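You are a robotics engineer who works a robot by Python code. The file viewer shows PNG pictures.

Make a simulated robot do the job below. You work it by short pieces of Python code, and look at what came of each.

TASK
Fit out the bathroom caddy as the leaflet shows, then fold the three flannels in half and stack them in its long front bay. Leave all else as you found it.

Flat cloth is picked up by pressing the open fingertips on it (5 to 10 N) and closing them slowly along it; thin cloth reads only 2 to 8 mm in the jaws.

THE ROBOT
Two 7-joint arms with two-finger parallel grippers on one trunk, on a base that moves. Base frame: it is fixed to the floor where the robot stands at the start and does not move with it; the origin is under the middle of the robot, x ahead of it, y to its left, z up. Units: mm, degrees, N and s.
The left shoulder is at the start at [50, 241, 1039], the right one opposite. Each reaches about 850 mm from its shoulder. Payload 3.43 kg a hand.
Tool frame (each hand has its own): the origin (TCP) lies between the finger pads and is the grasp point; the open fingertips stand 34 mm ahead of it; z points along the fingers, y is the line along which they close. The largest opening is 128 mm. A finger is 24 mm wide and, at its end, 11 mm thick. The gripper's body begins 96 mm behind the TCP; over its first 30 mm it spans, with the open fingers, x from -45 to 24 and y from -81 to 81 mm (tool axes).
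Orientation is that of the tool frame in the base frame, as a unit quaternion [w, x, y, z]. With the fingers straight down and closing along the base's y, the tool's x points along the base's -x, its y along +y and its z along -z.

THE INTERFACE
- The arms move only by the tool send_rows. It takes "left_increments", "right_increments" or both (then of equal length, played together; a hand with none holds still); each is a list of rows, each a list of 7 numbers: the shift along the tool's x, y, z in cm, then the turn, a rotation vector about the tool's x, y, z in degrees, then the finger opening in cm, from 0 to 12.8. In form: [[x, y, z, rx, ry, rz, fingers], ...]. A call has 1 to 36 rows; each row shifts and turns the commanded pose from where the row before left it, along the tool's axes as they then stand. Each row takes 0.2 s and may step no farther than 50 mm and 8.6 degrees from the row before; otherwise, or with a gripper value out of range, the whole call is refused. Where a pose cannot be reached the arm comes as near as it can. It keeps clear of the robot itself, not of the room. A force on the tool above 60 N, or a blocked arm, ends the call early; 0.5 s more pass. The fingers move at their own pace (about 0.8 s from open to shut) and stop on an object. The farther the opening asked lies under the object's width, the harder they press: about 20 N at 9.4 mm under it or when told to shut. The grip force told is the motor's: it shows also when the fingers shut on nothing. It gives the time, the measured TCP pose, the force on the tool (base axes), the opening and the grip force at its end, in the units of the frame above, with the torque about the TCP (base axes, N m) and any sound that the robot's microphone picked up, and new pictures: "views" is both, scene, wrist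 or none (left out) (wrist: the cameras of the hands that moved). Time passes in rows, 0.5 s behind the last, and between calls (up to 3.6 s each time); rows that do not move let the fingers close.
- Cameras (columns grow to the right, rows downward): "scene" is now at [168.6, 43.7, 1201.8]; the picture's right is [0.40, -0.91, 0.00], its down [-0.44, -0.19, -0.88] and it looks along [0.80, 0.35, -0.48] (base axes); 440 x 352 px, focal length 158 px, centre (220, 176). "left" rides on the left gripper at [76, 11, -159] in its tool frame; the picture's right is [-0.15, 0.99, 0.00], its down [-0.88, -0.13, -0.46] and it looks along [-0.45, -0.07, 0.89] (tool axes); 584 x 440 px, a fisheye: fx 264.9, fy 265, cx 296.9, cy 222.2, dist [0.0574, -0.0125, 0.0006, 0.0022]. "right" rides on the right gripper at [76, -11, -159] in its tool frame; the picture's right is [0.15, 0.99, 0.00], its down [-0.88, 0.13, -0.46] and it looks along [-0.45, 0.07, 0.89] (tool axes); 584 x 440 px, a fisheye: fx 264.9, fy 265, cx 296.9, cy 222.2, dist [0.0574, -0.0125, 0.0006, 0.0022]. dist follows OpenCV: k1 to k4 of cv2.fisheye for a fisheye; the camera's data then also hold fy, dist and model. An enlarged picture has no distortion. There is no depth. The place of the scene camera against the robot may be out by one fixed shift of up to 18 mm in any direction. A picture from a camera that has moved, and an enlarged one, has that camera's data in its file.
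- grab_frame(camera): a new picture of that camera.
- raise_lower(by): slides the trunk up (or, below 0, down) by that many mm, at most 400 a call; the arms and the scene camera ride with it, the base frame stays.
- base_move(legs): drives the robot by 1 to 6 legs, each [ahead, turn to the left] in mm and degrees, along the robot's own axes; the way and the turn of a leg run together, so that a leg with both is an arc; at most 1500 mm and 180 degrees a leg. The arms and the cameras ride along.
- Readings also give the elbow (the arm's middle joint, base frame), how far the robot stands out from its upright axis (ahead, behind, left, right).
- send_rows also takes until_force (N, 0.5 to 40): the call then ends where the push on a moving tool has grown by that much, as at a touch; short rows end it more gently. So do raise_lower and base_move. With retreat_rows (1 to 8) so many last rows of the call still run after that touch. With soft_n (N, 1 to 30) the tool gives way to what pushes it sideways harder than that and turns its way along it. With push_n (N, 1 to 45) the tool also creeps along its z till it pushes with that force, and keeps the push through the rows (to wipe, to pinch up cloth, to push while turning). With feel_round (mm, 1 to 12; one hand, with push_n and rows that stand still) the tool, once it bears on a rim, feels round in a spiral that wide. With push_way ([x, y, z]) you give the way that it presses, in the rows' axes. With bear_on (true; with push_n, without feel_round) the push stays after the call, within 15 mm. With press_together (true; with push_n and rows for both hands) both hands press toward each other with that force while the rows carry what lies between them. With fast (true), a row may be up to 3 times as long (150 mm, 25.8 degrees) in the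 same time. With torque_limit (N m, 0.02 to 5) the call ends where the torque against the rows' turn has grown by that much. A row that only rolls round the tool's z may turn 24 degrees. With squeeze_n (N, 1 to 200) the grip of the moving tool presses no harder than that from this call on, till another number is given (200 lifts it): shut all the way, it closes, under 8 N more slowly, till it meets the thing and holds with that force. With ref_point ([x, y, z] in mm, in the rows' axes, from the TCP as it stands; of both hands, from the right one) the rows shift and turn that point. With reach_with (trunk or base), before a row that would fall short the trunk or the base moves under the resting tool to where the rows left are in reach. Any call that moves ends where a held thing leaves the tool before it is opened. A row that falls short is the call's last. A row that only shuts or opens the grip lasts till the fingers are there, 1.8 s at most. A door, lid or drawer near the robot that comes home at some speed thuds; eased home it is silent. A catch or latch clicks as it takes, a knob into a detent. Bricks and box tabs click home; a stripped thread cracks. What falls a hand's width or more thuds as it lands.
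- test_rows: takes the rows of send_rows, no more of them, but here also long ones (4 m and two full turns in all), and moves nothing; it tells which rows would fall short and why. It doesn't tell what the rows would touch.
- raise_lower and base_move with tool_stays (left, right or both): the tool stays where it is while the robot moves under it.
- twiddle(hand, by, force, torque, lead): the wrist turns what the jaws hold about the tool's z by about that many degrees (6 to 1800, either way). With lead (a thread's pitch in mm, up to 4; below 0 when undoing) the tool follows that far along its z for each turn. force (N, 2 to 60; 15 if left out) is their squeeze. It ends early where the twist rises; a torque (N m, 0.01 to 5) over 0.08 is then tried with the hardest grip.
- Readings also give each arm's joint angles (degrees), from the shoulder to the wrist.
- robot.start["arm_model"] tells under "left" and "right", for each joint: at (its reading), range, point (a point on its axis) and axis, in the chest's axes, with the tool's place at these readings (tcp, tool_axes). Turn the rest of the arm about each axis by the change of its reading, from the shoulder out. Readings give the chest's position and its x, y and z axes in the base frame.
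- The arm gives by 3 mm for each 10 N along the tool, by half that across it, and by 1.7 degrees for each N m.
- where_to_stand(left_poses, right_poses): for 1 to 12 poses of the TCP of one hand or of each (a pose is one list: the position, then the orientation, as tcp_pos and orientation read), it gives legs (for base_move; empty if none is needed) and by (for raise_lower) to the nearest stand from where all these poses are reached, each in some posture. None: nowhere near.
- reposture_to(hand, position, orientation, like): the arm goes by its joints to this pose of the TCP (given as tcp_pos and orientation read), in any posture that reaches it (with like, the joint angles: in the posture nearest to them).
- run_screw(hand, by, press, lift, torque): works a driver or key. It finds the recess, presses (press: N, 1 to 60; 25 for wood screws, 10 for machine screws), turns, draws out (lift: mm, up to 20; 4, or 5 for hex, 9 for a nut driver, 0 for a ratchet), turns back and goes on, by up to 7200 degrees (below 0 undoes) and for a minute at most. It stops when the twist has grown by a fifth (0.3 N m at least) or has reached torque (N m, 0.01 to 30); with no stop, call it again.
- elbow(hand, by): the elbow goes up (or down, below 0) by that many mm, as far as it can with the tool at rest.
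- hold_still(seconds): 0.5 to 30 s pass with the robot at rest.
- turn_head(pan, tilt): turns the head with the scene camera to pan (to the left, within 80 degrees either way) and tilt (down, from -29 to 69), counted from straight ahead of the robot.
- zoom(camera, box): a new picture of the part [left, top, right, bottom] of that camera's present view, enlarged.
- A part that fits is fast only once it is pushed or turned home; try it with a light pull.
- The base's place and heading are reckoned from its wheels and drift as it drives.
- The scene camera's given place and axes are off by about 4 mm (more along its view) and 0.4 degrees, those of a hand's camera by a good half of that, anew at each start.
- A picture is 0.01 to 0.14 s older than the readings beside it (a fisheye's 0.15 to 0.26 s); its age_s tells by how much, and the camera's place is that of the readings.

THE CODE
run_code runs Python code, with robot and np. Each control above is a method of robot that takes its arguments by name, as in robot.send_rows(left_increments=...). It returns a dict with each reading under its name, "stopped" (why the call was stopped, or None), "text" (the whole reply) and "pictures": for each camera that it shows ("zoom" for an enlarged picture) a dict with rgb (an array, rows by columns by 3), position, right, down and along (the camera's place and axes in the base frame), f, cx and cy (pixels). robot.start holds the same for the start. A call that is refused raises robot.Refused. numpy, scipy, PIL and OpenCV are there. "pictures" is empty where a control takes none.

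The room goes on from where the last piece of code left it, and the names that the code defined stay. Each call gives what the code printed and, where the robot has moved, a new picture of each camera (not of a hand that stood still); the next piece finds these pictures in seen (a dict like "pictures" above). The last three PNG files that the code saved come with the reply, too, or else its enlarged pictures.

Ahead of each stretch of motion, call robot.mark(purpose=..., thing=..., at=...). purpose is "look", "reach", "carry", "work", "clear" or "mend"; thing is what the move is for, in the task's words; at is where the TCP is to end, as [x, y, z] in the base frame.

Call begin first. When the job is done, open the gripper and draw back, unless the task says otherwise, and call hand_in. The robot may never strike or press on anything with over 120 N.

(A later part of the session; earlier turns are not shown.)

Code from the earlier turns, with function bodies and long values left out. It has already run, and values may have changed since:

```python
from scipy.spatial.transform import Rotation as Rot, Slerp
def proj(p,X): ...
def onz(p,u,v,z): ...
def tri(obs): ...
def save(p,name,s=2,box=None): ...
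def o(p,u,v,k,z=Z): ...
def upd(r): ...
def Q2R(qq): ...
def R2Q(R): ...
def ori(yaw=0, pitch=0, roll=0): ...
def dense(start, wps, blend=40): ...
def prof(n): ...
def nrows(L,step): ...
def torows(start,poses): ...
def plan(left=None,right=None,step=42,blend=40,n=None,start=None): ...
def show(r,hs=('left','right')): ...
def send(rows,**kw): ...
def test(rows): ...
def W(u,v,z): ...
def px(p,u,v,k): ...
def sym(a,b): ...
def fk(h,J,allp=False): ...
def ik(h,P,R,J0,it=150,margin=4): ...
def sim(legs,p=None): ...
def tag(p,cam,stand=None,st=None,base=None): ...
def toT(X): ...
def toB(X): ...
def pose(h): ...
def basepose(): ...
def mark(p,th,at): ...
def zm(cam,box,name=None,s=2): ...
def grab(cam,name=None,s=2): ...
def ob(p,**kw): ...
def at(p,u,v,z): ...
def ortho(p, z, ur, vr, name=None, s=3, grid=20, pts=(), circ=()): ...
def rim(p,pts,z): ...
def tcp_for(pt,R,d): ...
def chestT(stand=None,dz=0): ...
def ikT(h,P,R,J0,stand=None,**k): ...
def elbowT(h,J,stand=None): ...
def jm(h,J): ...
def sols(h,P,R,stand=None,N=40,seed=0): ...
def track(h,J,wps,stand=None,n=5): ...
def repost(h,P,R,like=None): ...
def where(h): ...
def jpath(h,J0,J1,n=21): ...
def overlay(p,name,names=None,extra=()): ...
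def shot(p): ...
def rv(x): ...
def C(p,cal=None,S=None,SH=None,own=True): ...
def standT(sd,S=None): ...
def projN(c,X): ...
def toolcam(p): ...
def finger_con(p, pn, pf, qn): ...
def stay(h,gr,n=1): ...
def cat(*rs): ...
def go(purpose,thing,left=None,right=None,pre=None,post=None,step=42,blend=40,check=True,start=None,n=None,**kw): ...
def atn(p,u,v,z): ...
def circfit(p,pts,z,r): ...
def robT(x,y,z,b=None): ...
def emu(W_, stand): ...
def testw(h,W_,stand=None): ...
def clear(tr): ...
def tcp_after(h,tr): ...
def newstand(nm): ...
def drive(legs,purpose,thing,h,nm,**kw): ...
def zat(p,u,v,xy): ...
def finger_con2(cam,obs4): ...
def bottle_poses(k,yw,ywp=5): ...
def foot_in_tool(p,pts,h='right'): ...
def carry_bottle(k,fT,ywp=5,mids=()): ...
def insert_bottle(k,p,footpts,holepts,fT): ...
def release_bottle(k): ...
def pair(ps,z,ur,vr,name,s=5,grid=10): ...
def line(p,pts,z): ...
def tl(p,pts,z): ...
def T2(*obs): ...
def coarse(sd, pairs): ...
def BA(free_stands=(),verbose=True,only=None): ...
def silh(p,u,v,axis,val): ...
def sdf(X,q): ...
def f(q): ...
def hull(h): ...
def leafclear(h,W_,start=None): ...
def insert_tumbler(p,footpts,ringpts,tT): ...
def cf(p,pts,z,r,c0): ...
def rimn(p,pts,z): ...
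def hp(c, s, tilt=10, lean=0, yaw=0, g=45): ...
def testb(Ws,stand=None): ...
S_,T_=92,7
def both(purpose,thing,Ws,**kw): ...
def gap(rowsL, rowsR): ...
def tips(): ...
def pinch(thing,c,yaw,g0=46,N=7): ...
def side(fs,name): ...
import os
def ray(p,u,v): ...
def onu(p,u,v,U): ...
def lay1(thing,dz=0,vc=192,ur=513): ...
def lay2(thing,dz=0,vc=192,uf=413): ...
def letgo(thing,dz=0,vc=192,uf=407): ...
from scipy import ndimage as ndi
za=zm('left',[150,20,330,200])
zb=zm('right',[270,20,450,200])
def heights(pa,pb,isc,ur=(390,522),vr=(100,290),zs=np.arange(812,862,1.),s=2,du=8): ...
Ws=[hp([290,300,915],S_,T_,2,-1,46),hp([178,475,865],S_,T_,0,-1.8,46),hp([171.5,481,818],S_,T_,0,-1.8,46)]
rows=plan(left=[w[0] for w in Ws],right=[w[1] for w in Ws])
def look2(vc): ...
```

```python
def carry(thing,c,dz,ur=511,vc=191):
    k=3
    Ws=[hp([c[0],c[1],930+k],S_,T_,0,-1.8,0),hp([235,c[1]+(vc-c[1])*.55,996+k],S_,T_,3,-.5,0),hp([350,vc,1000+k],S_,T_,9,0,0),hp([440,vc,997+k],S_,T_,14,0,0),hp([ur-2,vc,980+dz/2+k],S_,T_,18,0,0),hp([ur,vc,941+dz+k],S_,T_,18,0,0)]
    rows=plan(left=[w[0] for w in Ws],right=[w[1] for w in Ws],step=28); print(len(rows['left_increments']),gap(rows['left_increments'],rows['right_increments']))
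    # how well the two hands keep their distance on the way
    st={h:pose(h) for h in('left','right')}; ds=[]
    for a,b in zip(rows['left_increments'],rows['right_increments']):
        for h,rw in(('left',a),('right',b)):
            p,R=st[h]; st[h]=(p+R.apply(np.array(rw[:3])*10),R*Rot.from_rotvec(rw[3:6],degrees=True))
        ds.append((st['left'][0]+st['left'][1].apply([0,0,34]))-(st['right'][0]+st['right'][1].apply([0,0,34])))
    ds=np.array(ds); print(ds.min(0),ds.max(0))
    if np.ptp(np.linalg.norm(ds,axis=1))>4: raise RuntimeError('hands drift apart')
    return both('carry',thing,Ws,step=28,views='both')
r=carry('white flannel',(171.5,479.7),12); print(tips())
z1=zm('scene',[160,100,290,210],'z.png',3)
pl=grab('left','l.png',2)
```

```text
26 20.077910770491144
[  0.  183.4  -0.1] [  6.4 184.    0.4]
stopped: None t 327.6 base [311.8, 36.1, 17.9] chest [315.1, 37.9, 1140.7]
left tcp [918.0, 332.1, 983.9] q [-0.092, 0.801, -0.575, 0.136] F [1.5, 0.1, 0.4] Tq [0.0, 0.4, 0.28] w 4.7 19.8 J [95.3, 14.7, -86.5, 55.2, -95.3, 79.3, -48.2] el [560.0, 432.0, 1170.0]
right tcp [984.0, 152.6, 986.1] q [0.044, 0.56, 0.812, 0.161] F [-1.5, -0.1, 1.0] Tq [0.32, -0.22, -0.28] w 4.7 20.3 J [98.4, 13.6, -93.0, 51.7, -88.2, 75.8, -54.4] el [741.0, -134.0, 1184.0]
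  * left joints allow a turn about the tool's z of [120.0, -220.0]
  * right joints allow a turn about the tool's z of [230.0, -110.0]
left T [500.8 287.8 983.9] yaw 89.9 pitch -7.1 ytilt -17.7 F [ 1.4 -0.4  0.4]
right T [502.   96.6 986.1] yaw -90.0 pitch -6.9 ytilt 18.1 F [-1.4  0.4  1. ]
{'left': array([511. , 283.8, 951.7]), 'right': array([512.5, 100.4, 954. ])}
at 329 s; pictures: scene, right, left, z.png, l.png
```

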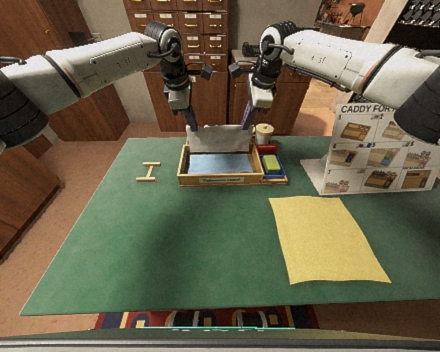

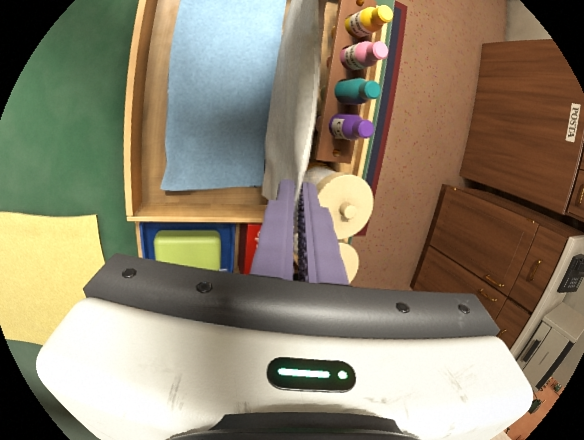

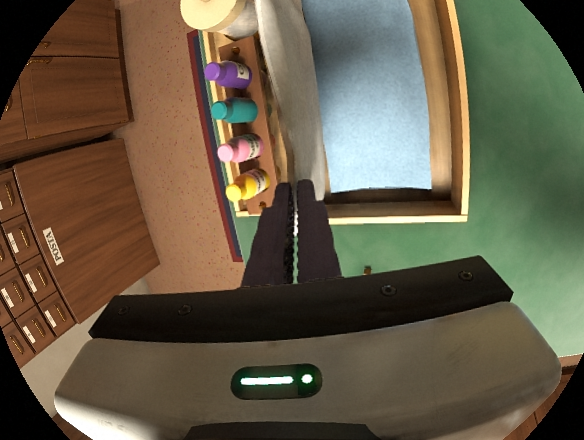

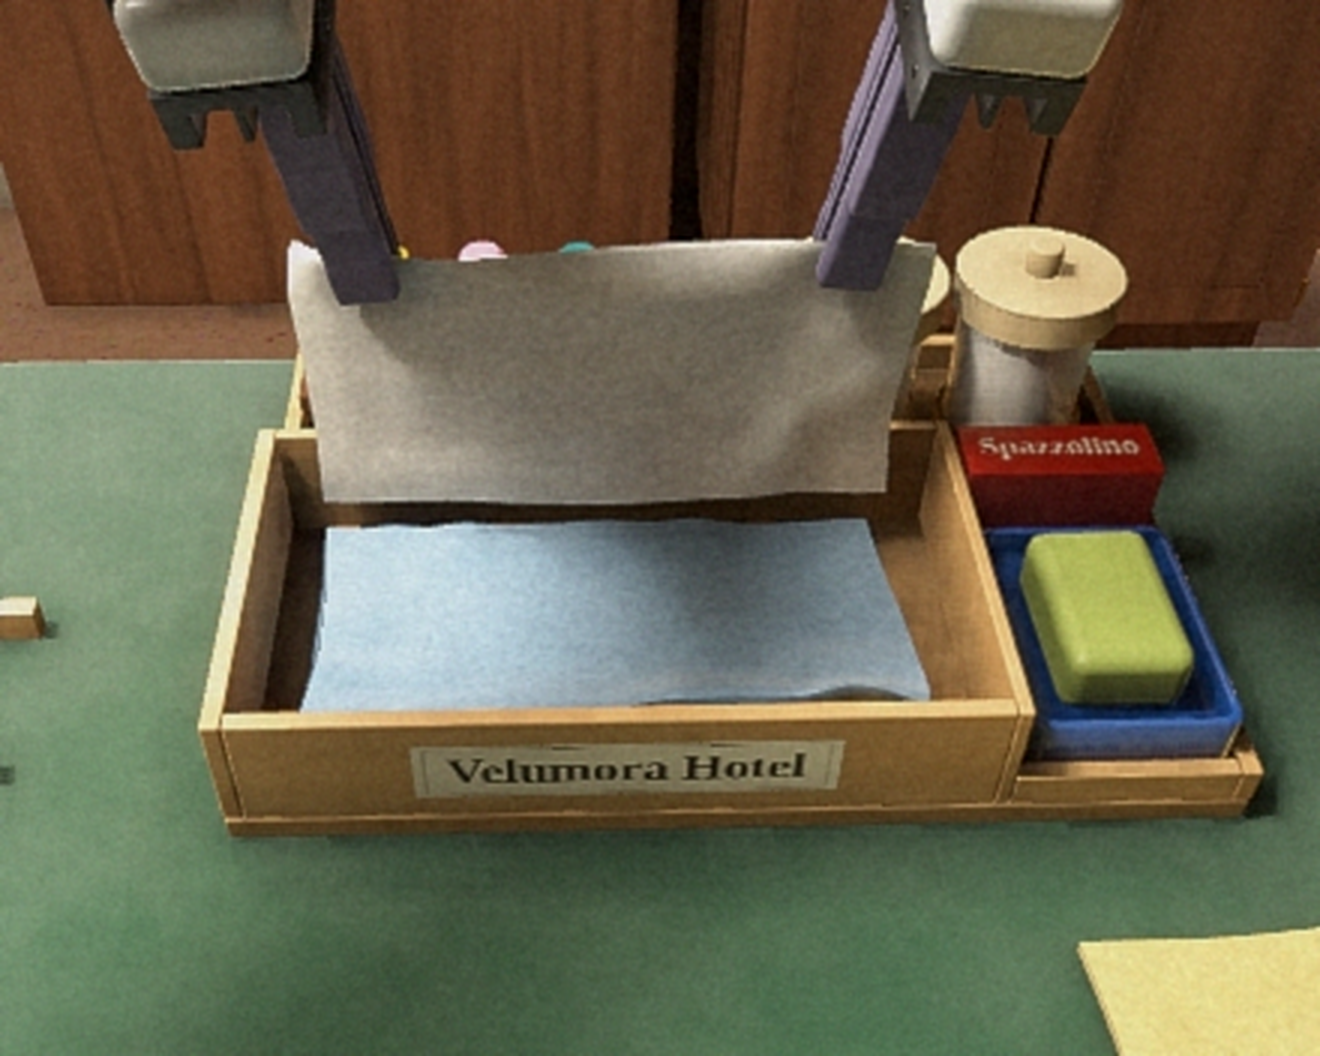

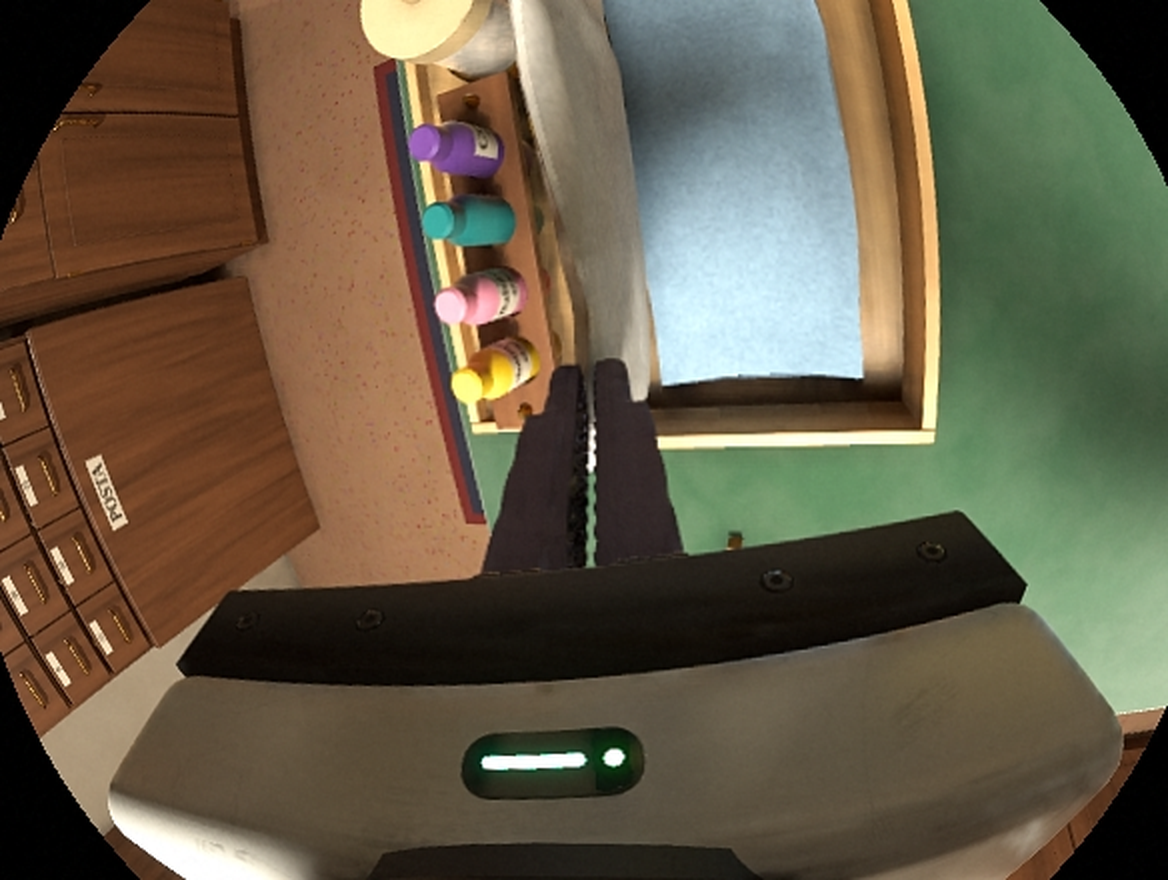

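```python
def lay3(thing,dz,vc=192,uf=407):
    Ws=[hp([u,vc,z+dz],S_,T_,l,0,0) for u,z,l in((502,924,18),(485,905,18),(454,877,17),(426,850,15),(uf,831,13))]
    return both('carry',thing,Ws,step=14,blend=12,views='both')
r=lay3('white flannel',12); print(tips())
z1=zm('scene',[160,110,290,210],'z.png',3)
```

```text
stopped: None t 331.7 base [311.8, 36.1, 17.9] chest [315.0, 38.0, 1140.6]
left tcp [823.0, 298.4, 875.1] q [-0.057, 0.807, -0.575, 0.118] F [2.2, -0.5, 1.1] Tq [0.19, 0.45, 0.25] w 4.7 20.2 J [86.1, 27.2, -91.1, 85.3, -101.2, 73.9, -29.2] el [522.0, 488.0, 1121.0]
right tcp [888.2, 117.3, 876.0] q [0.013, 0.564, 0.815, 0.131] F [0.1, 0.9, 0.7] Tq [0.02, 0.02, -0.04] w 4.7 19.8 J [92.0, 27.5, -99.7, 83.6, -93.7, 67.7, -35.4] el [745.0, -209.0, 1147.0]
  * left joints allow a turn about the tool's z of [140.0, -200.0]
  * right joints allow a turn about the tool's z of [210.0, -130.0]
left T [400.  288.3 875.1] yaw 90.1 pitch -7.6 ytilt -13.2 F [ 1.9 -1.2  1.1]
right T [399.9  95.8 876. ] yaw -90.0 pitch -7.7 ytilt 13.2 F [0.4 0.8 0.7]
{'left': array([407.7, 283.9, 842.3]), 'right': array([407.6, 100.2, 843.2])}
at 332 s; pictures: scene, right, left, z.png
```

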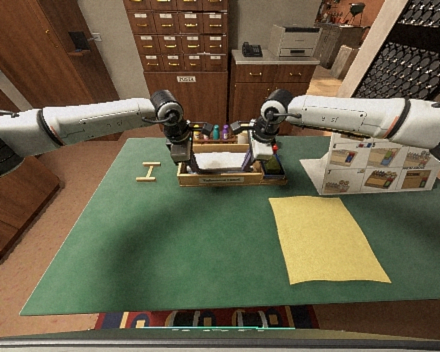

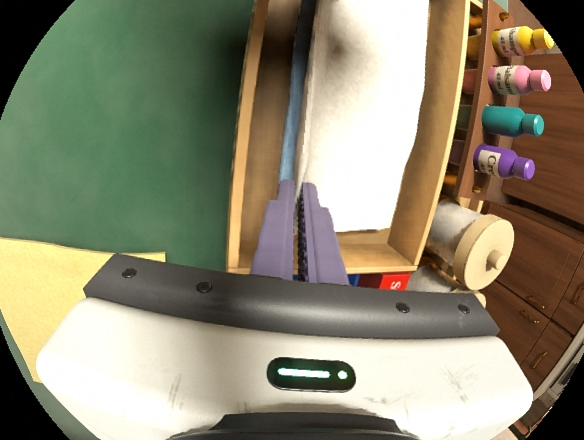

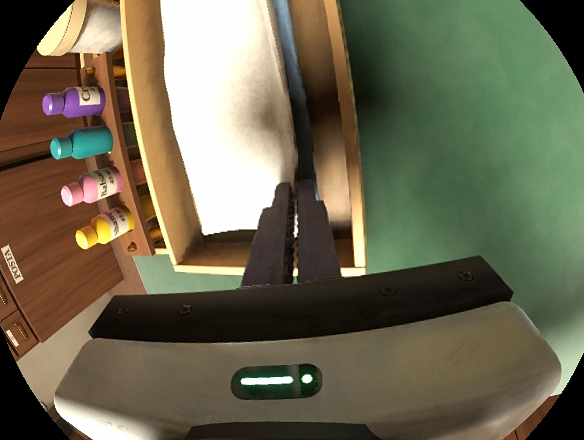

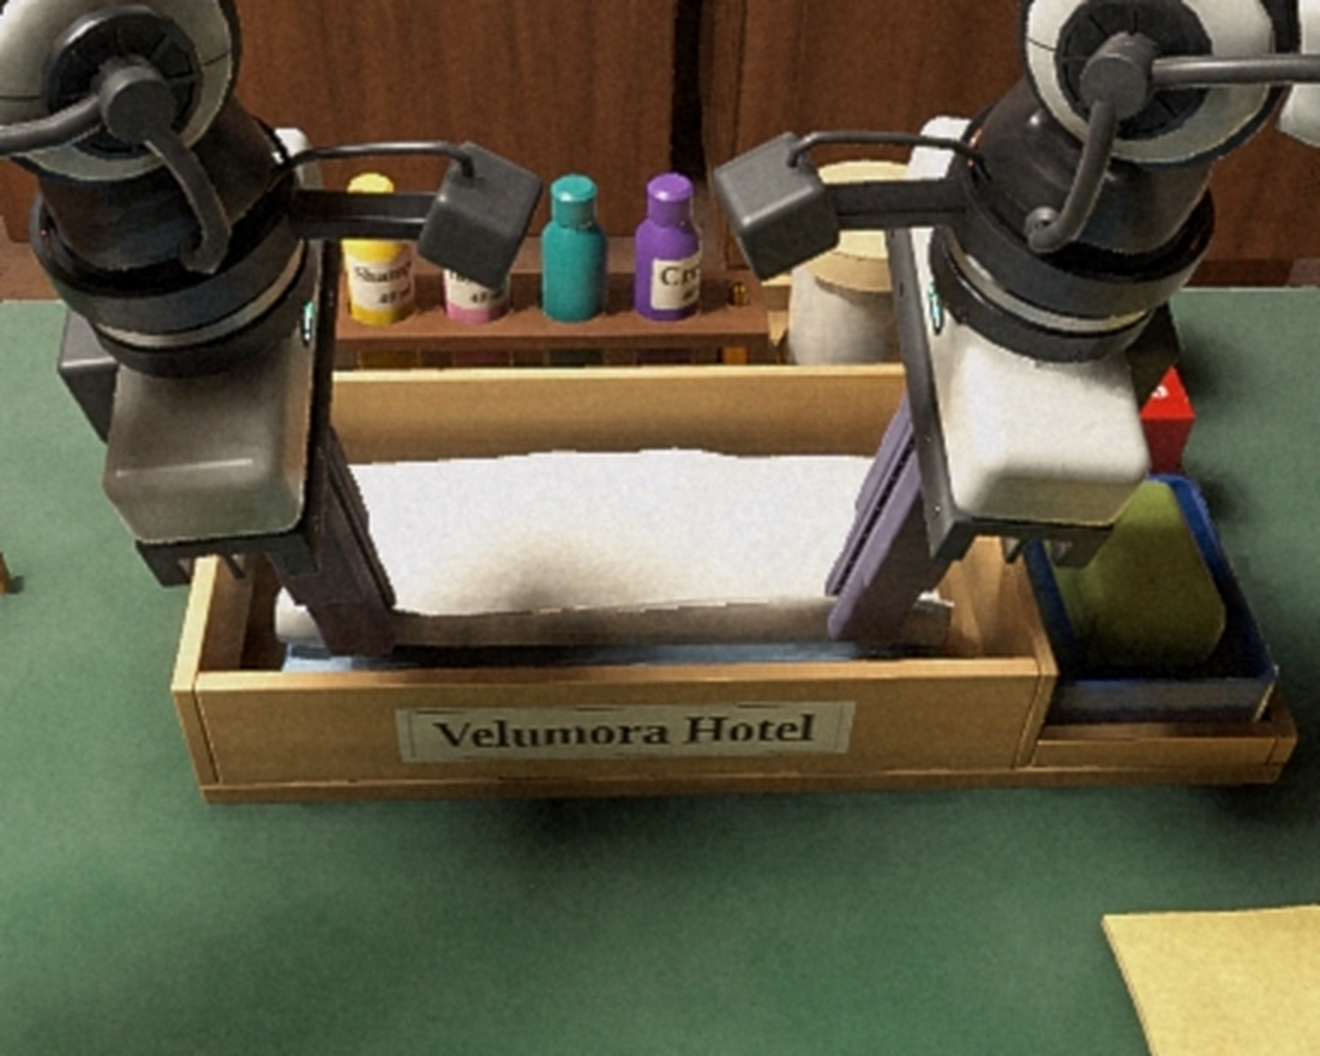

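```python
def letgo2(thing,dz,vc=192,uf=407,last=None):
    o={**stay('left',22,2),**stay('right',22,2)}
    Ws=[hp([uf-4,vc,848+dz],S_,T_,11,0,22),hp([uf-8,vc,885+dz/2],S_,T_,8,0,26),hp([uf-30,vc,925],S_,T_,5,0,40)]
    st={h:(*pose(h),22) for h in('left','right')}
    return both('clear',thing,Ws,pre=o,start=st,step=18,blend=12,views='both')
r=letgo2('white flannel',13); print(tips())
z1=zm('scene',[160,110,290,210],'z.png',3)
za=zm('left',[150,0,330,200],'l.png',2); zb=zm('right',[270,0,450,200],'r.png',2)
```

```text
stopped: None t 335.2 base [311.8, 36.1, 17.9] chest [315.1, 38.0, 1142.2]
left tcp [798.7, 289.0, 958.7] q [-0.002, 0.814, -0.575, 0.076] F [0.3, -0.6, -2.3] Tq [0.12, 0.09, 0.09] w 40.9 0.0 J [93.8, 26.0, -86.6, 82.9, -87.9, 86.8, -31.2] el [526.0, 483.0, 1163.0]
right tcp [863.6, 108.4, 958.5] q [-0.026, 0.57, 0.818, 0.067] F [1.2, -1.2, -0.2] Tq [0.44, 0.28, -0.15] w 40.9 0.1 J [98.9, 26.3, -94.5, 80.5, -81.4, 82.6, -38.5] el [743.0, -203.0, 1185.0]
  * left joints allow a turn about the tool's z of [140.0, -200.0]
  * right joints allow a turn about the tool's z of [210.0, -130.0]
left T [373.9 287.7 958.7] yaw 90.0 pitch -7.0 ytilt -5.2 F [ 0.1 -0.7 -2.3]
right T [373.8  95.8 958.5] yaw -89.8 pitch -6.9 ytilt 4.6 F [ 0.7 -1.5 -0.2]
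{'left': array([377. , 283.5, 925.1]), 'right': array([376.5,  99.8, 924.9])}
at 335 s; pictures: scene, right, left, z.png, l.png, r.png
```

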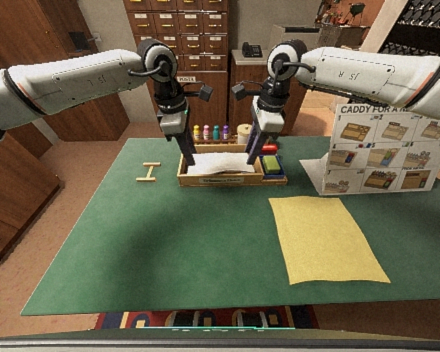

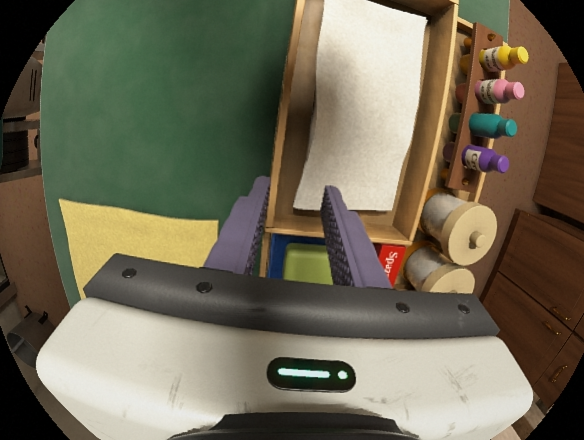

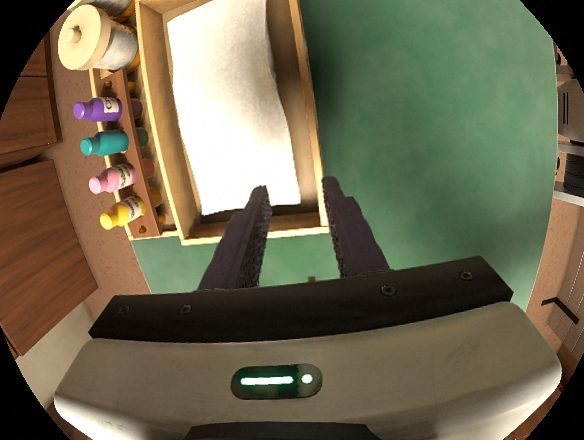

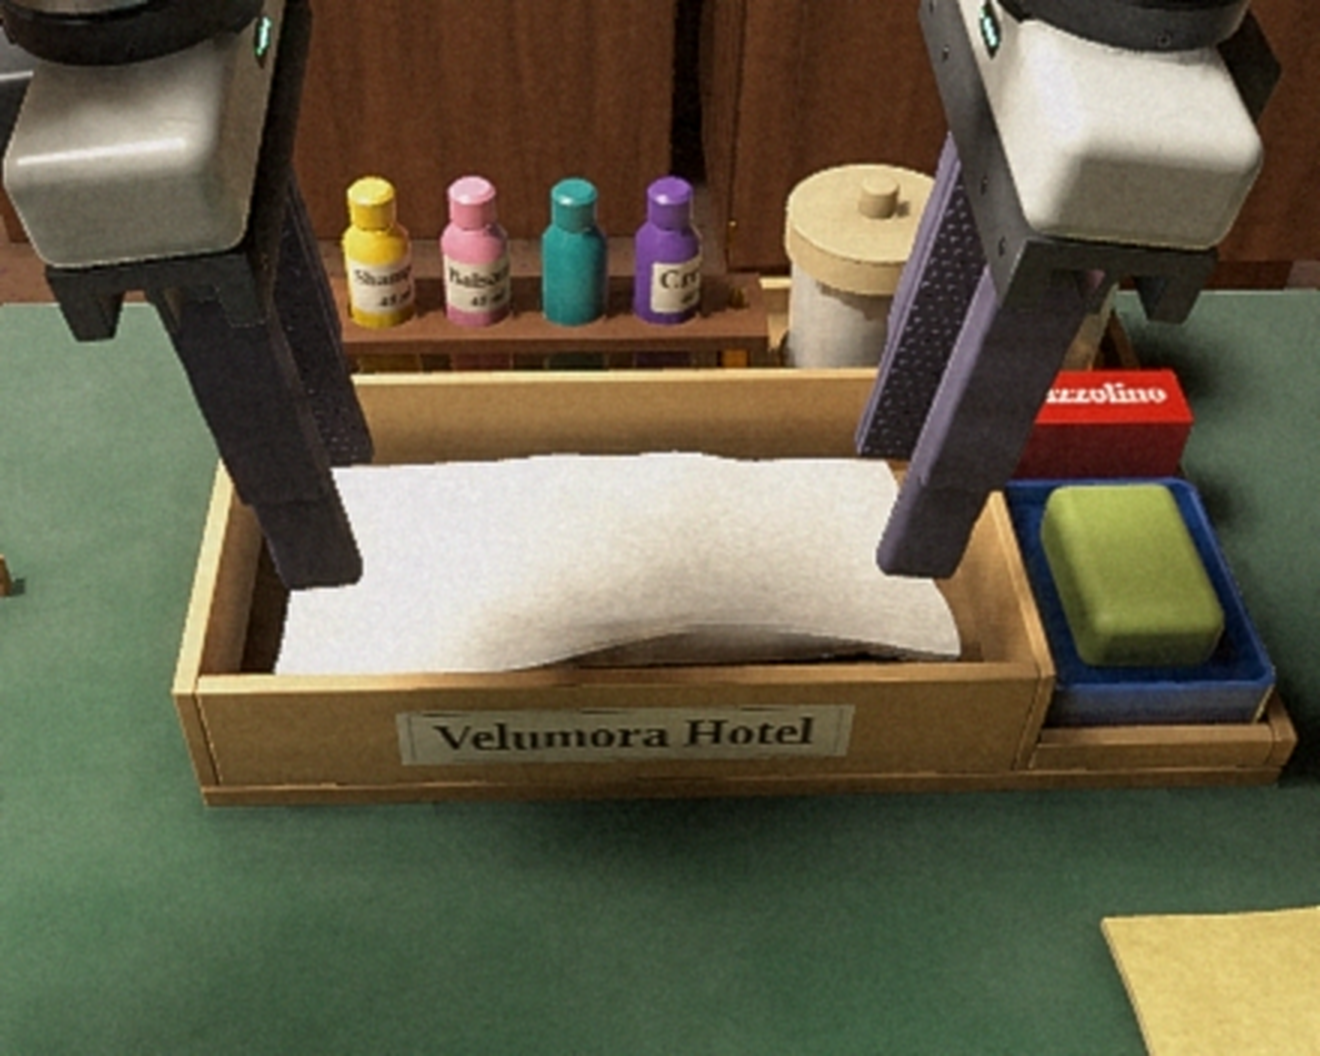

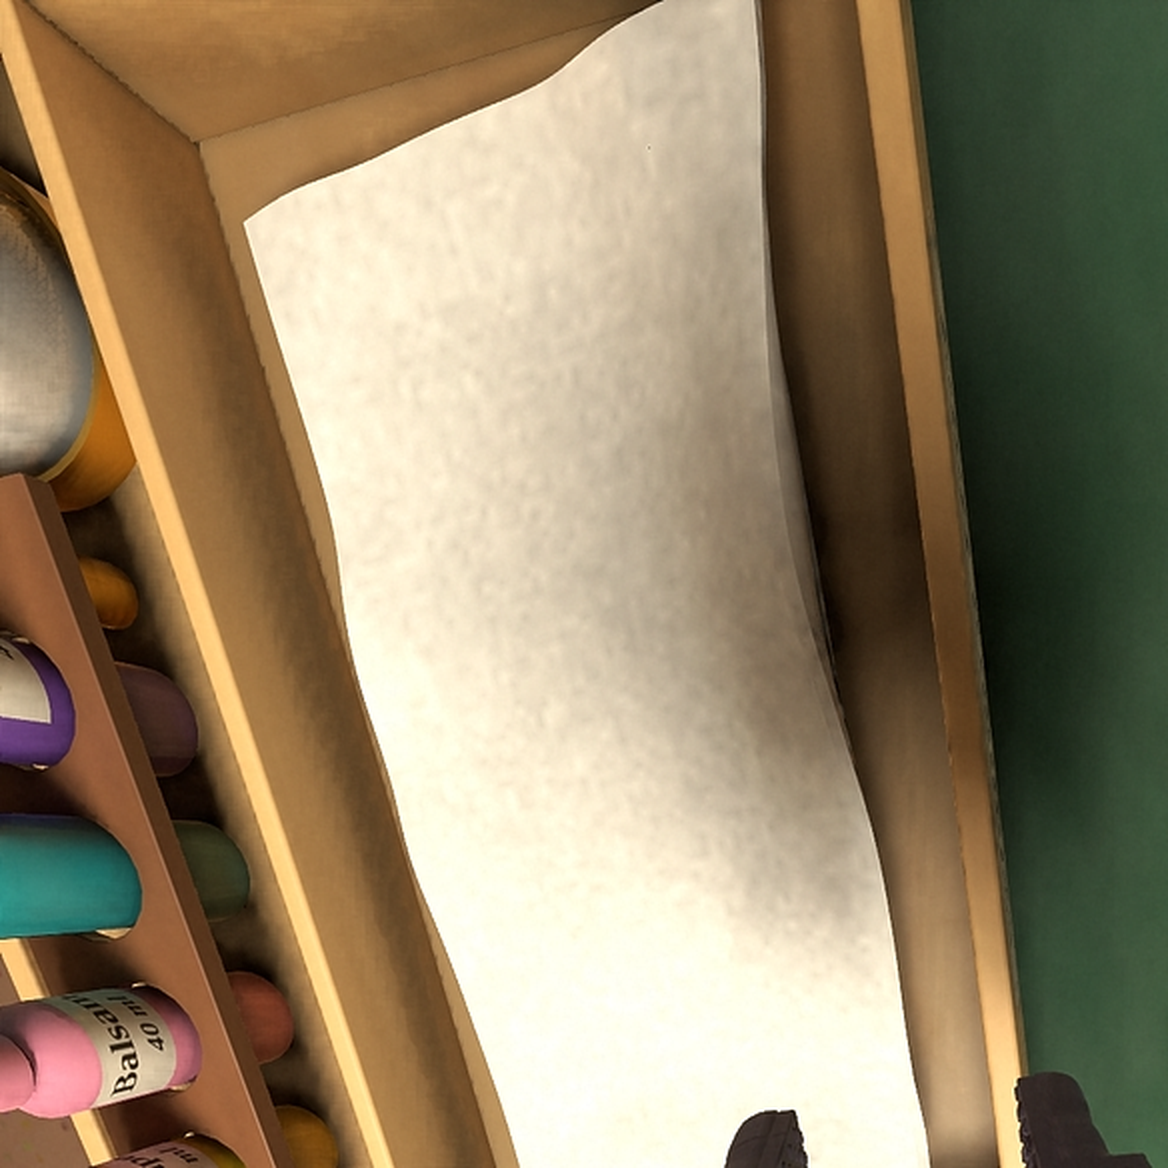

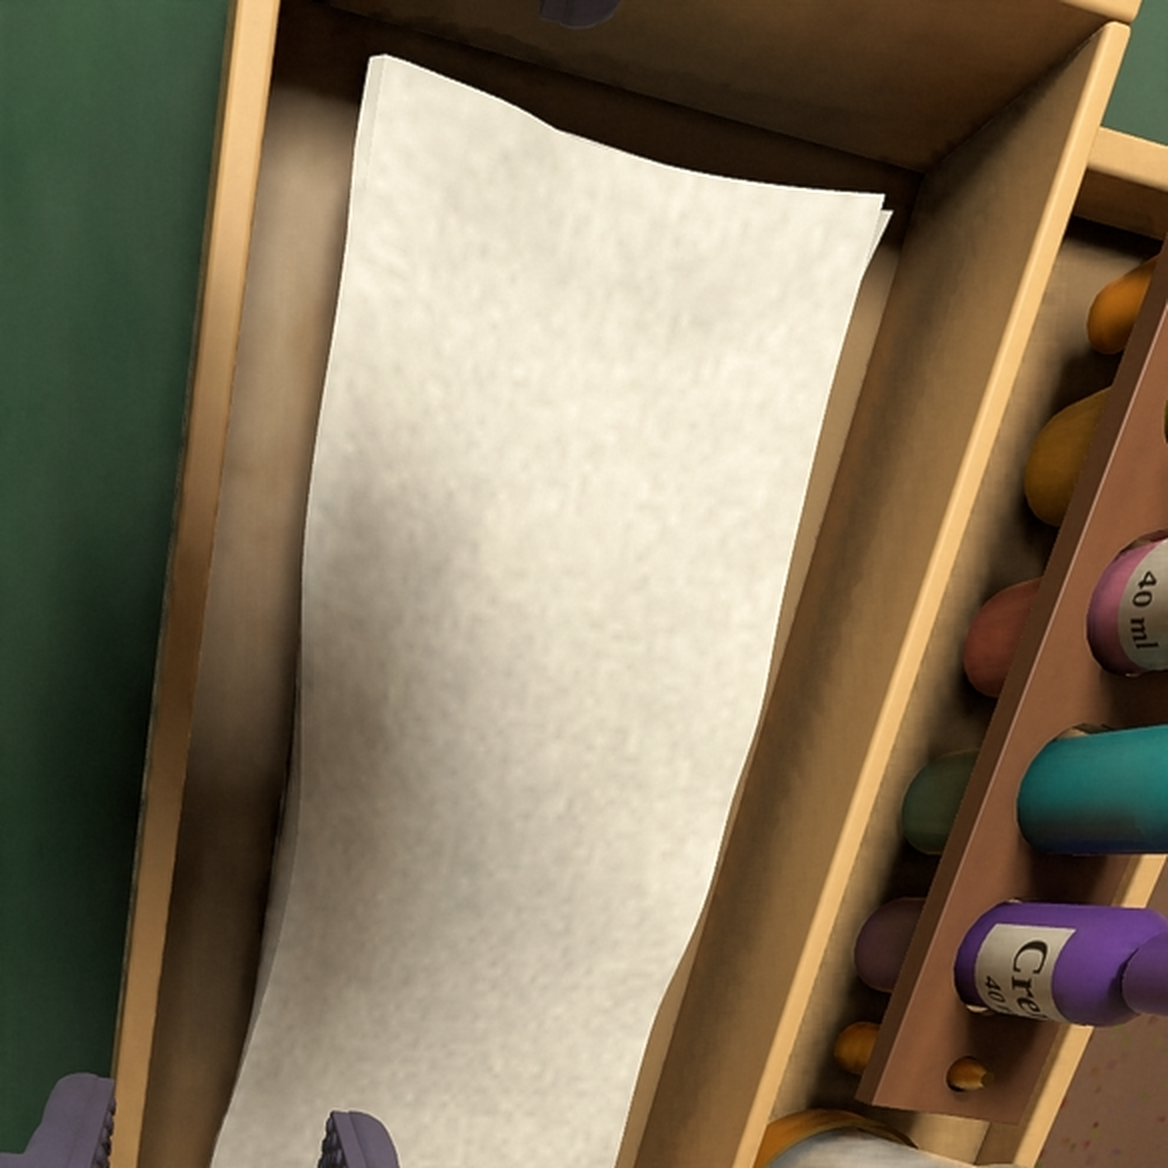

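```python
iswhite=lambda I:(I[...,2]>0.72*I[...,0])&(I.mean(2)>120)
heights(za,zb,iswhite,ur=(386,522),vr=(80,272),zs=np.arange(822,866,1.))
print(T2((za,244,221),(z1,887,461)))
ortho(zb,838,(350,550),(30,350),'o.png',s=3,grid=20)
print([onu(z1,u,v,U) for u,v,U in((720,628,403),(720,657,398),(958,655,392))])
```

```text
518 [822 822 822] [16 15  0]
510 [836 837 833] [72 80 65]
502 [837 837 837] [83 81 92]
494 [836 837 836] [82 89 91]
486 [835 835 836] [80 89 90]
478 [834 834 835] [80 93 92]
470 [834 834 835] [85 92 93]
462 [834 834 834] [78 92 94]
454 [834 834 834] [82 90 89]
446 [834 834 834] [81 90 91]
438 [835 834 834] [81 88 90]
430 [835 834 836] [83 88 86]
422 [834 836 838] [83 73 81]
414 [837 860 841] [81 35 81]
406 [838 822 845] [82  0 79]
398 [841 822 849] [82  0 78]
390 [843 822 822] [76  0  0]
(array([511.,  74., 835.]), array([0.8, 0.8]))
[array([403. , 152.7, 847.6]), array([398. , 152.4, 837.5]), array([392. ,  66. , 842.8])]
at 335 s; pictures: o.png
```

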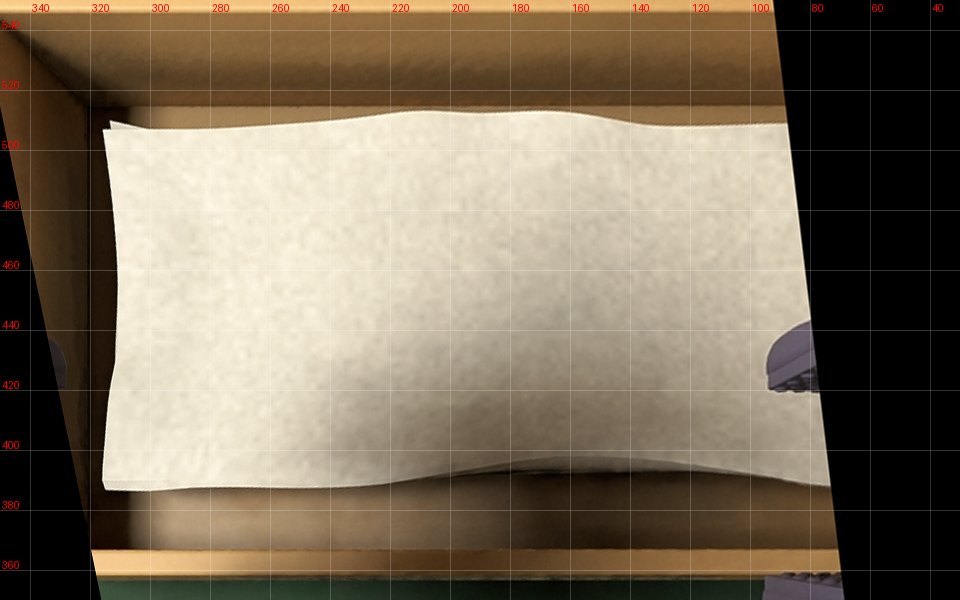

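```python
Ws=[hp([285,90,918],S_,T_,2,-1,46),hp([178,-93,865],S_,T_,0,-1.8,46),hp([171.5,-99.7,818],S_,T_,0,-1.8,46)]
print(leafclear('right',[w[1] for w in Ws]))
if leafclear('right',[w[1] for w in Ws])[0]>50:
    r=both('reach','yellow flannel',Ws,views='both'); print(tips()); look2(-100)
```

```text
(82, array([ 211.6, -126.5,  916.9]), array([-12.,  55.,  34.]))
left hand would fall short: row 11, 12 (row 11: the arm would meet the robot's body; short by 17.0 mm and 0.0 degrees; no clear posture reaches the last pose from here; it does with the tool turned by [-7.0, -13.0, 1.0] degrees about the base axes; with reach_with the robot looks for a place from which the rows are in reach)
Traceback (most recent call last):
  File "code138", line 4, in <module>
    r=both('reach','yellow flannel',Ws,views='both'); print(tips()); look2(-100)
  File "code119", line 3, in both
    return go(purpose,thing,left=[w[0] for w in Ws],right=[w[1] for w in Ws],**kw)
  File "code33", line 8, in go
    if 'every row' not in t['text']: print(t['text']); raise RuntimeError('not in reach')
                                                       ^^^^^^^^^^^^^^^^^^^^^^^^^^^^^^^^^^
RuntimeError: not in reach
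at 335 s; pictures: scene
```

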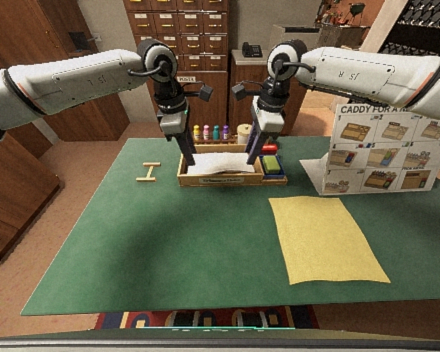

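```python
def tst(Ws):
    rows=plan(left=[w[0] for w in Ws],right=[w[1] for w in Ws]); return robot.test_rows(**{k:v[:36] for k,v in rows.items()})['text'][:150]
for s,t in ((100,7),(104,7),(100,10),(104,10),(100,13),(106,12)):
    Ws=[hp([285,90,918],s,t,2,-1,46),hp([178,-93,865],s,t,0,-1.8,46),hp([171.5,-99.7,803],s,t,0,-1.8,46),hp([171.5,-99.7,933],s,t,0,-1.8,46),hp([235,60,999],s,t,3,-.5,46)]
    print(s,t,tst(Ws))
```

```text
100 7 every row is in reach
104 7 every row is in reach
100 10 every row is in reach
104 10 every row is in reach
100 13 every row is in reach
106 12 every row is in reach
at 335 s; pictures: scene
```

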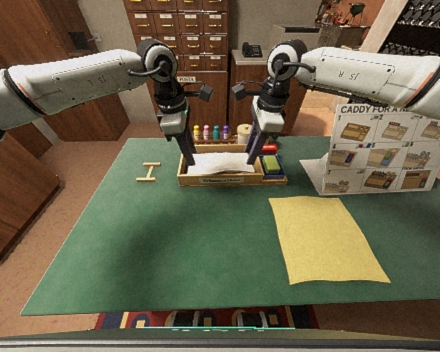

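```python
res={}
for s,t in ((92,9),(92,11),(94,9),(96,8),(96,9),(96,10),(98,9)):
    Ws=[hp([285,90,918],s,t,2,-1,46),hp([178,-93,865],s,t,0,-1.8,46),hp([171.5,-99.7,818],s,t,0,-1.8,46),hp([171.5,-99.7,801],s,t,0,-1.8,46),hp([171.5,-99.7,933],s,t,0,-1.8,46),hp([235,60,999],s,t,3,-.5,46)]
    res[s,t]=tst(Ws); print(s,t,res[s,t])
```

```text
92 9 every row is in reach
92 11 every row is in reach
94 9 every row is in reach
96 8 every row is in reach
96 9 every row is in reach
96 10 every row is in reach
98 9 every row is in reach
at 335 s; pictures: scene
```

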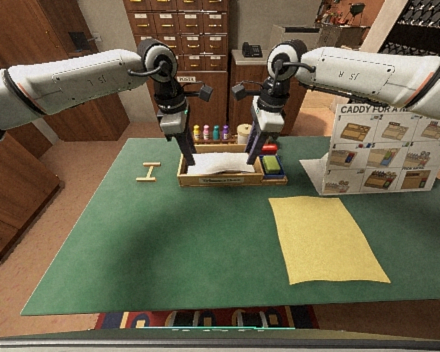

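```python
S_,T_=96,9
Ws=[hp([285,90,918],S_,T_,2,-1,46),hp([178,-93,865],S_,T_,0,-1.8,46),hp([171.5,-99.7,818],S_,T_,0,-1.8,46)]
print(leafclear('right',[w[1] for w in Ws]))
r=both('reach','yellow flannel',Ws,views='both'); print(tips()); look2(-100)
```

```text
(80, array([ 217.1, -122.1,  919.5]), array([-12.,  55.,  34.]))
stopped: None t 338.1 base [311.8, 36.1, 17.9] chest [315.1, 38.0, 1140.0]
left tcp [707.3, -47.7, 851.9] q [0.048, 0.805, -0.588, 0.062] F [1.1, -0.6, -0.3] Tq [0.12, 0.27, 0.28] w 45.9 0.1 J [85.0, -16.4, -95.4, 75.6, -93.8, 76.0, 2.4] el [598.0, 270.0, 1113.0]
right tcp [771.1, -240.5, 850.2] q [-0.065, 0.585, 0.807, 0.048] F [-1.3, -0.8, 1.5] Tq [0.24, -0.19, 0.01] w 45.0 0.1 J [89.3, 89.4, -100.2, 114.3, -85.9, 76.2, -66.8] el [553.0, -464.0, 1136.0]
  * left joints allow a turn about the tool's z of [170.0, -170.0]
  * right joints allow a turn about the tool's z of [230.0, -100.0]
left T [173.8   1.9 851.9] yaw 87.9 pitch -9.0 ytilt 0.3 F [ 0.8 -0.9 -0.3]
right T [ 168.5 -201.1  850.2] yaw -91.7 pitch -9.3 ytilt 0.1 F [-1.5 -0.3  1.5]
{'left': array([173.5,  -3.4, 818.3]), 'right': array([ 168.7, -195.7,  816.6])}
at 338 s; pictures: scene, right, left, o3.png
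```

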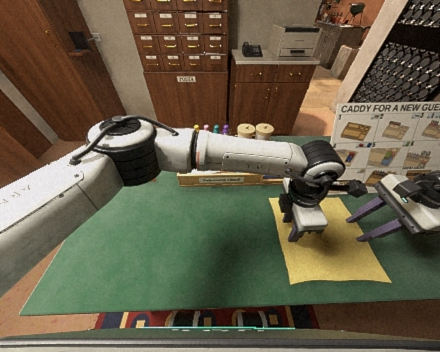

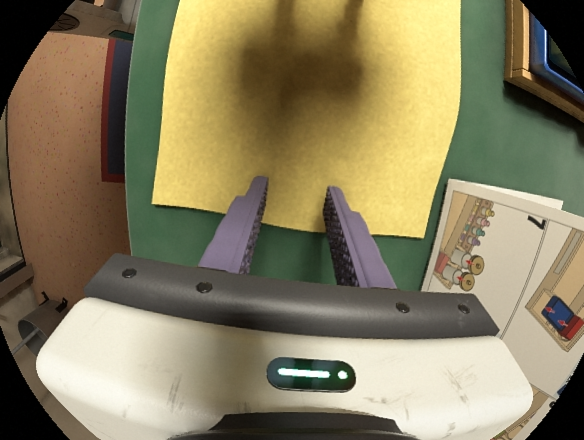

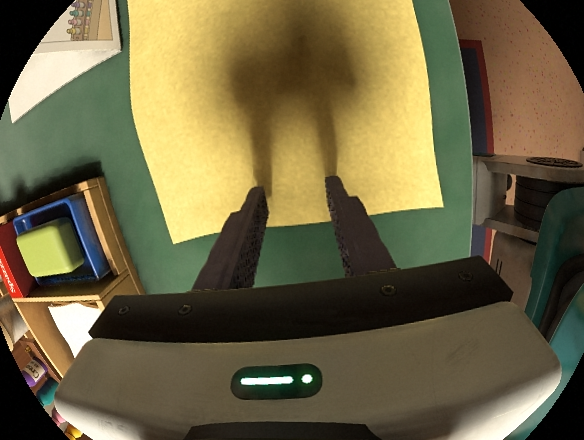

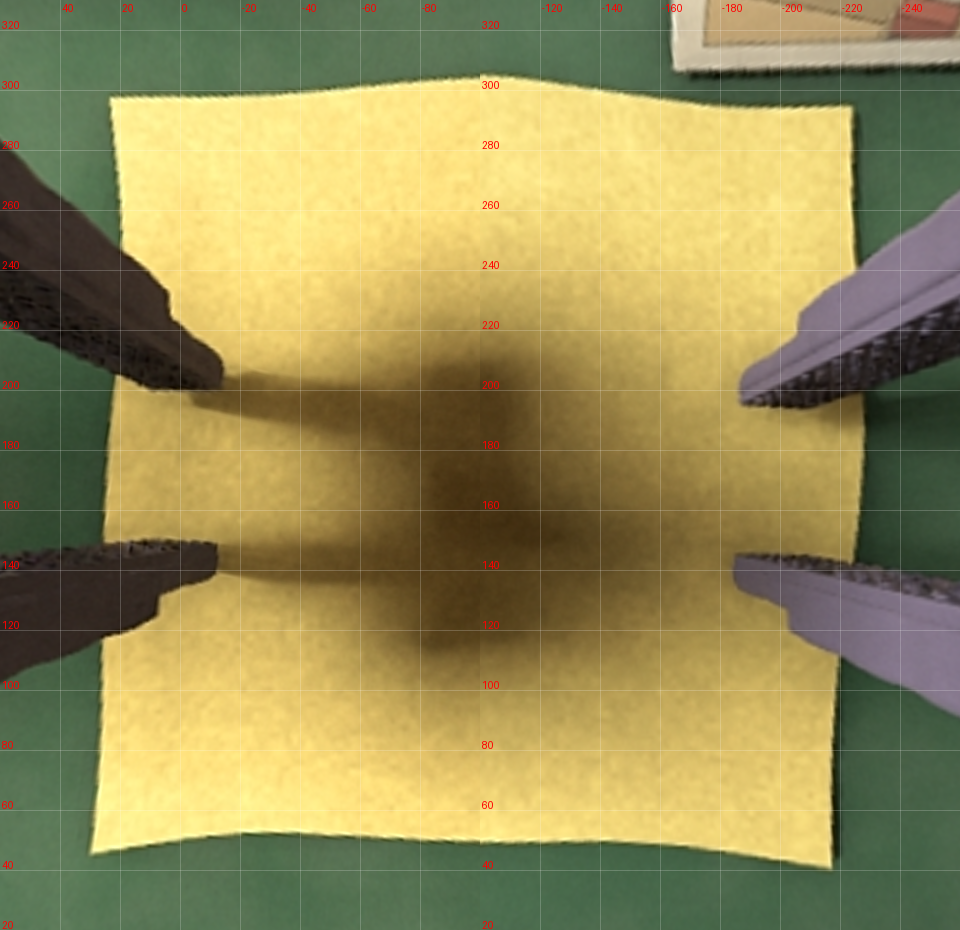

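```python
r=pinch('yellow flannel',(171.5,-100),-1.6)
look2(-100)
```

```text
stopped: None t 338.9 base [311.8, 36.1, 17.9] chest [315.1, 37.9, 1140.0]
left tcp [707.9, -47.6, 841.6] q [0.047, 0.808, -0.584, 0.062] F [0.5, -0.3, 0.3] Tq [0.15, 0.03, 0.29] w 45.9 0.2 J [84.0, -16.6, -96.4, 75.1, -94.6, 75.1, 2.7] el [598.0, 269.0, 1108.0]
right tcp [772.3, -240.2, 842.0] q [-0.061, 0.585, 0.807, 0.046] F [-1.4, -0.8, 1.1] Tq [0.26, -0.33, -0.06] w 45.0 0.1 J [88.4, 88.8, -100.7, 114.1, -87.0, 74.9, -66.3] el [556.0, -463.0, 1136.0]
  * left joints allow a turn about the tool's z of [170.0, -170.0]
  * right joints allow a turn about the tool's z of [230.0, -100.0]
left T [174.4   1.8 841.6] yaw 88.5 pitch -8.9 ytilt 0.2 F [ 0.4 -0.5  0.3]
right T [ 169.7 -201.3  842. ] yaw -91.7 pitch -8.8 ytilt 0.2 F [-1.6 -0.3  1.1]
stopped: None t 343.7 base [311.8, 36.1, 17.9] chest [314.1, 38.3, 1140.0]
left tcp [708.5, -48.0, 838.9] q [0.046, 0.809, -0.583, 0.064] F [0.2, 1.2, 7.2] Tq [0.02, 0.17, 0.21] w 5.0 19.8 J [83.7, -16.7, -96.7, 74.7, -94.9, 74.6, 2.7] el [597.0, 269.0, 1106.0]
right tcp [771.1, -240.1, 838.2] q [-0.058, 0.586, 0.807, 0.046] F [-1.0, -1.7, 7.4] Tq [0.12, 0.12, -0.06] w 4.7 19.9 J [87.6, 88.7, -100.8, 114.1, -87.6, 74.2, -66.1] el [557.0, -463.0, 1135.0]
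  * left_mean force [0.42, 0.67, 6.27]
  * right_mean force [-0.96, -0.39, 6.24]
  * left joints allow a turn about the tool's z of [170.0, -170.0]
  * right joints allow a turn about the tool's z of [230.0, -100.0]
{'left': array([174.7,  -4.1, 805.3]), 'right': array([ 169. , -195.7,  804.6])}
at 344 s; pictures: scene, right, left, o3.png
```

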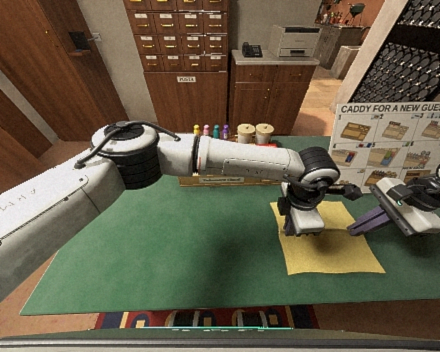

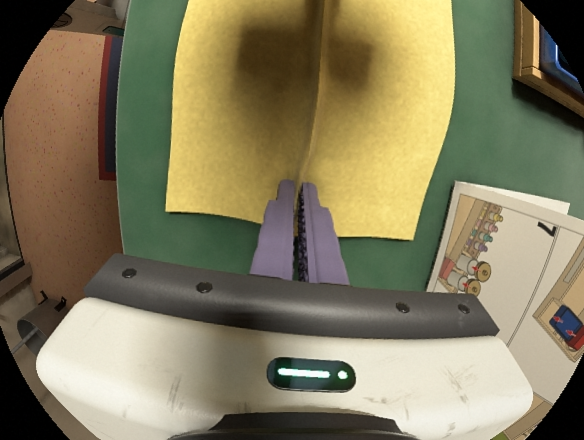

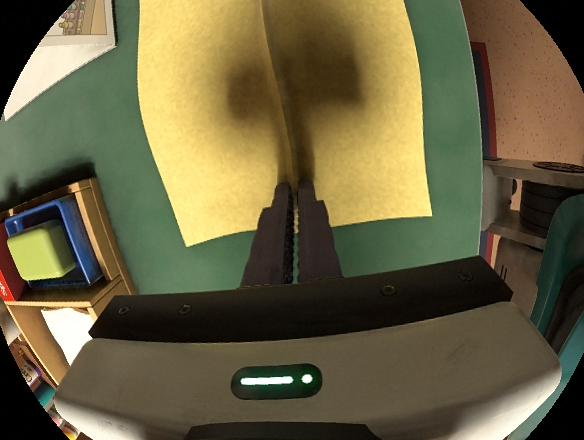

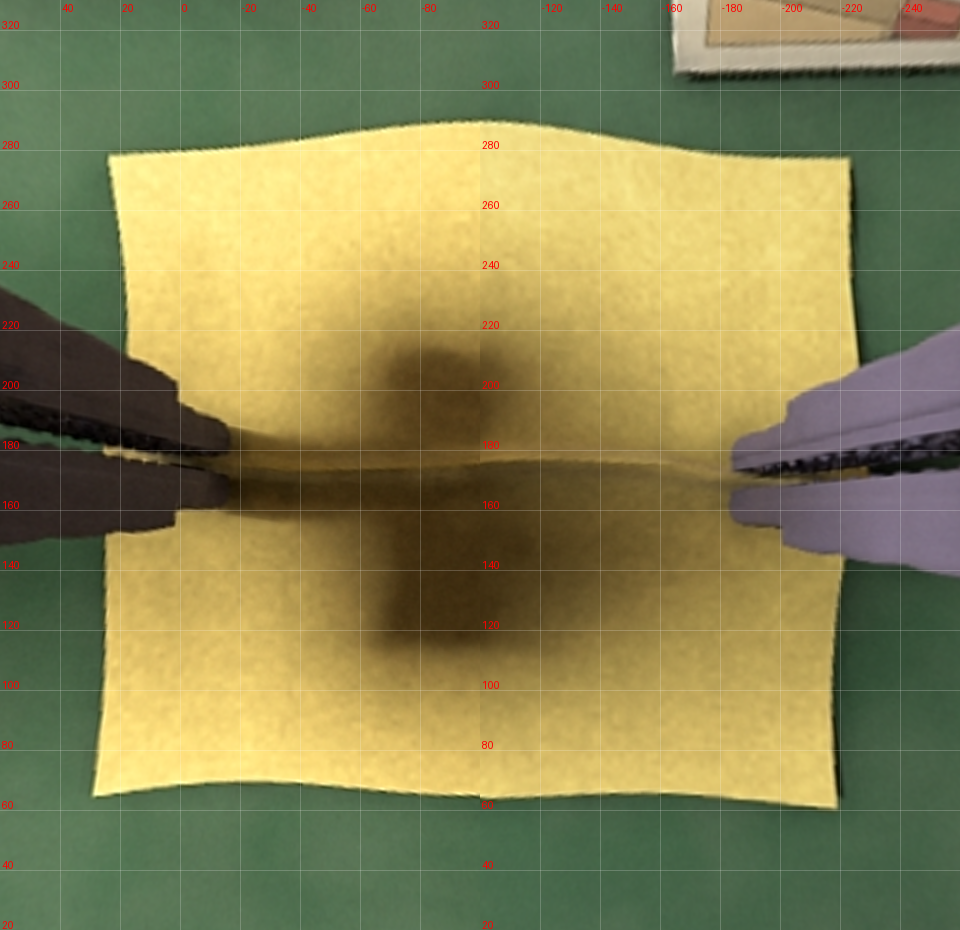

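```python
r=carry('yellow flannel',(171.5,-100),23,ur=507,vc=191); print(tips())
z1=zm('scene',[160,100,290,210],'z.png',3)
pl=grab('left','l.png',2)
```

```text
26 42.089338354137325
[ -0.  191.6  -0.1] [  5.9 192.6   0.7]
stopped: None t 349.5 base [311.8, 36.1, 17.9] chest [315.1, 38.0, 1140.4]
left tcp [912.6, 334.4, 995.7] q [-0.084, 0.8, -0.574, 0.152] F [0.9, 1.0, -0.4] Tq [-0.15, 0.27, 0.12] w 4.7 20.1 J [94.5, 17.1, -82.4, 58.3, -96.9, 80.7, -47.8] el [553.0, 444.0, 1167.0]
right tcp [981.6, 143.9, 996.8] q [0.023, 0.555, 0.813, 0.173] F [-0.4, 0.0, 0.0] Tq [0.23, -0.11, 0.09] w 4.7 19.9 J [97.2, 16.7, -87.9, 54.3, -89.5, 77.5, -55.6] el [744.0, -151.0, 1179.0]
  * left joints allow a turn about the tool's z of [120.0, -220.0]
  * right joints allow a turn about the tool's z of [230.0, -110.0]
left T [496.5 291.8 995.7] yaw 90.3 pitch -9.3 ytilt -18.0 F [ 1.2  0.6 -0.4]
right T [496.8  89.2 996.8] yaw -89.9 pitch -9.8 ytilt 17.9 F [-0.4  0.1  0. ]
{'left': array([506.9, 286.6, 963.8]), 'right': array([507.1,  94.7, 964.9])}
at 350 s; pictures: scene, right, left, z.png, l.png
```

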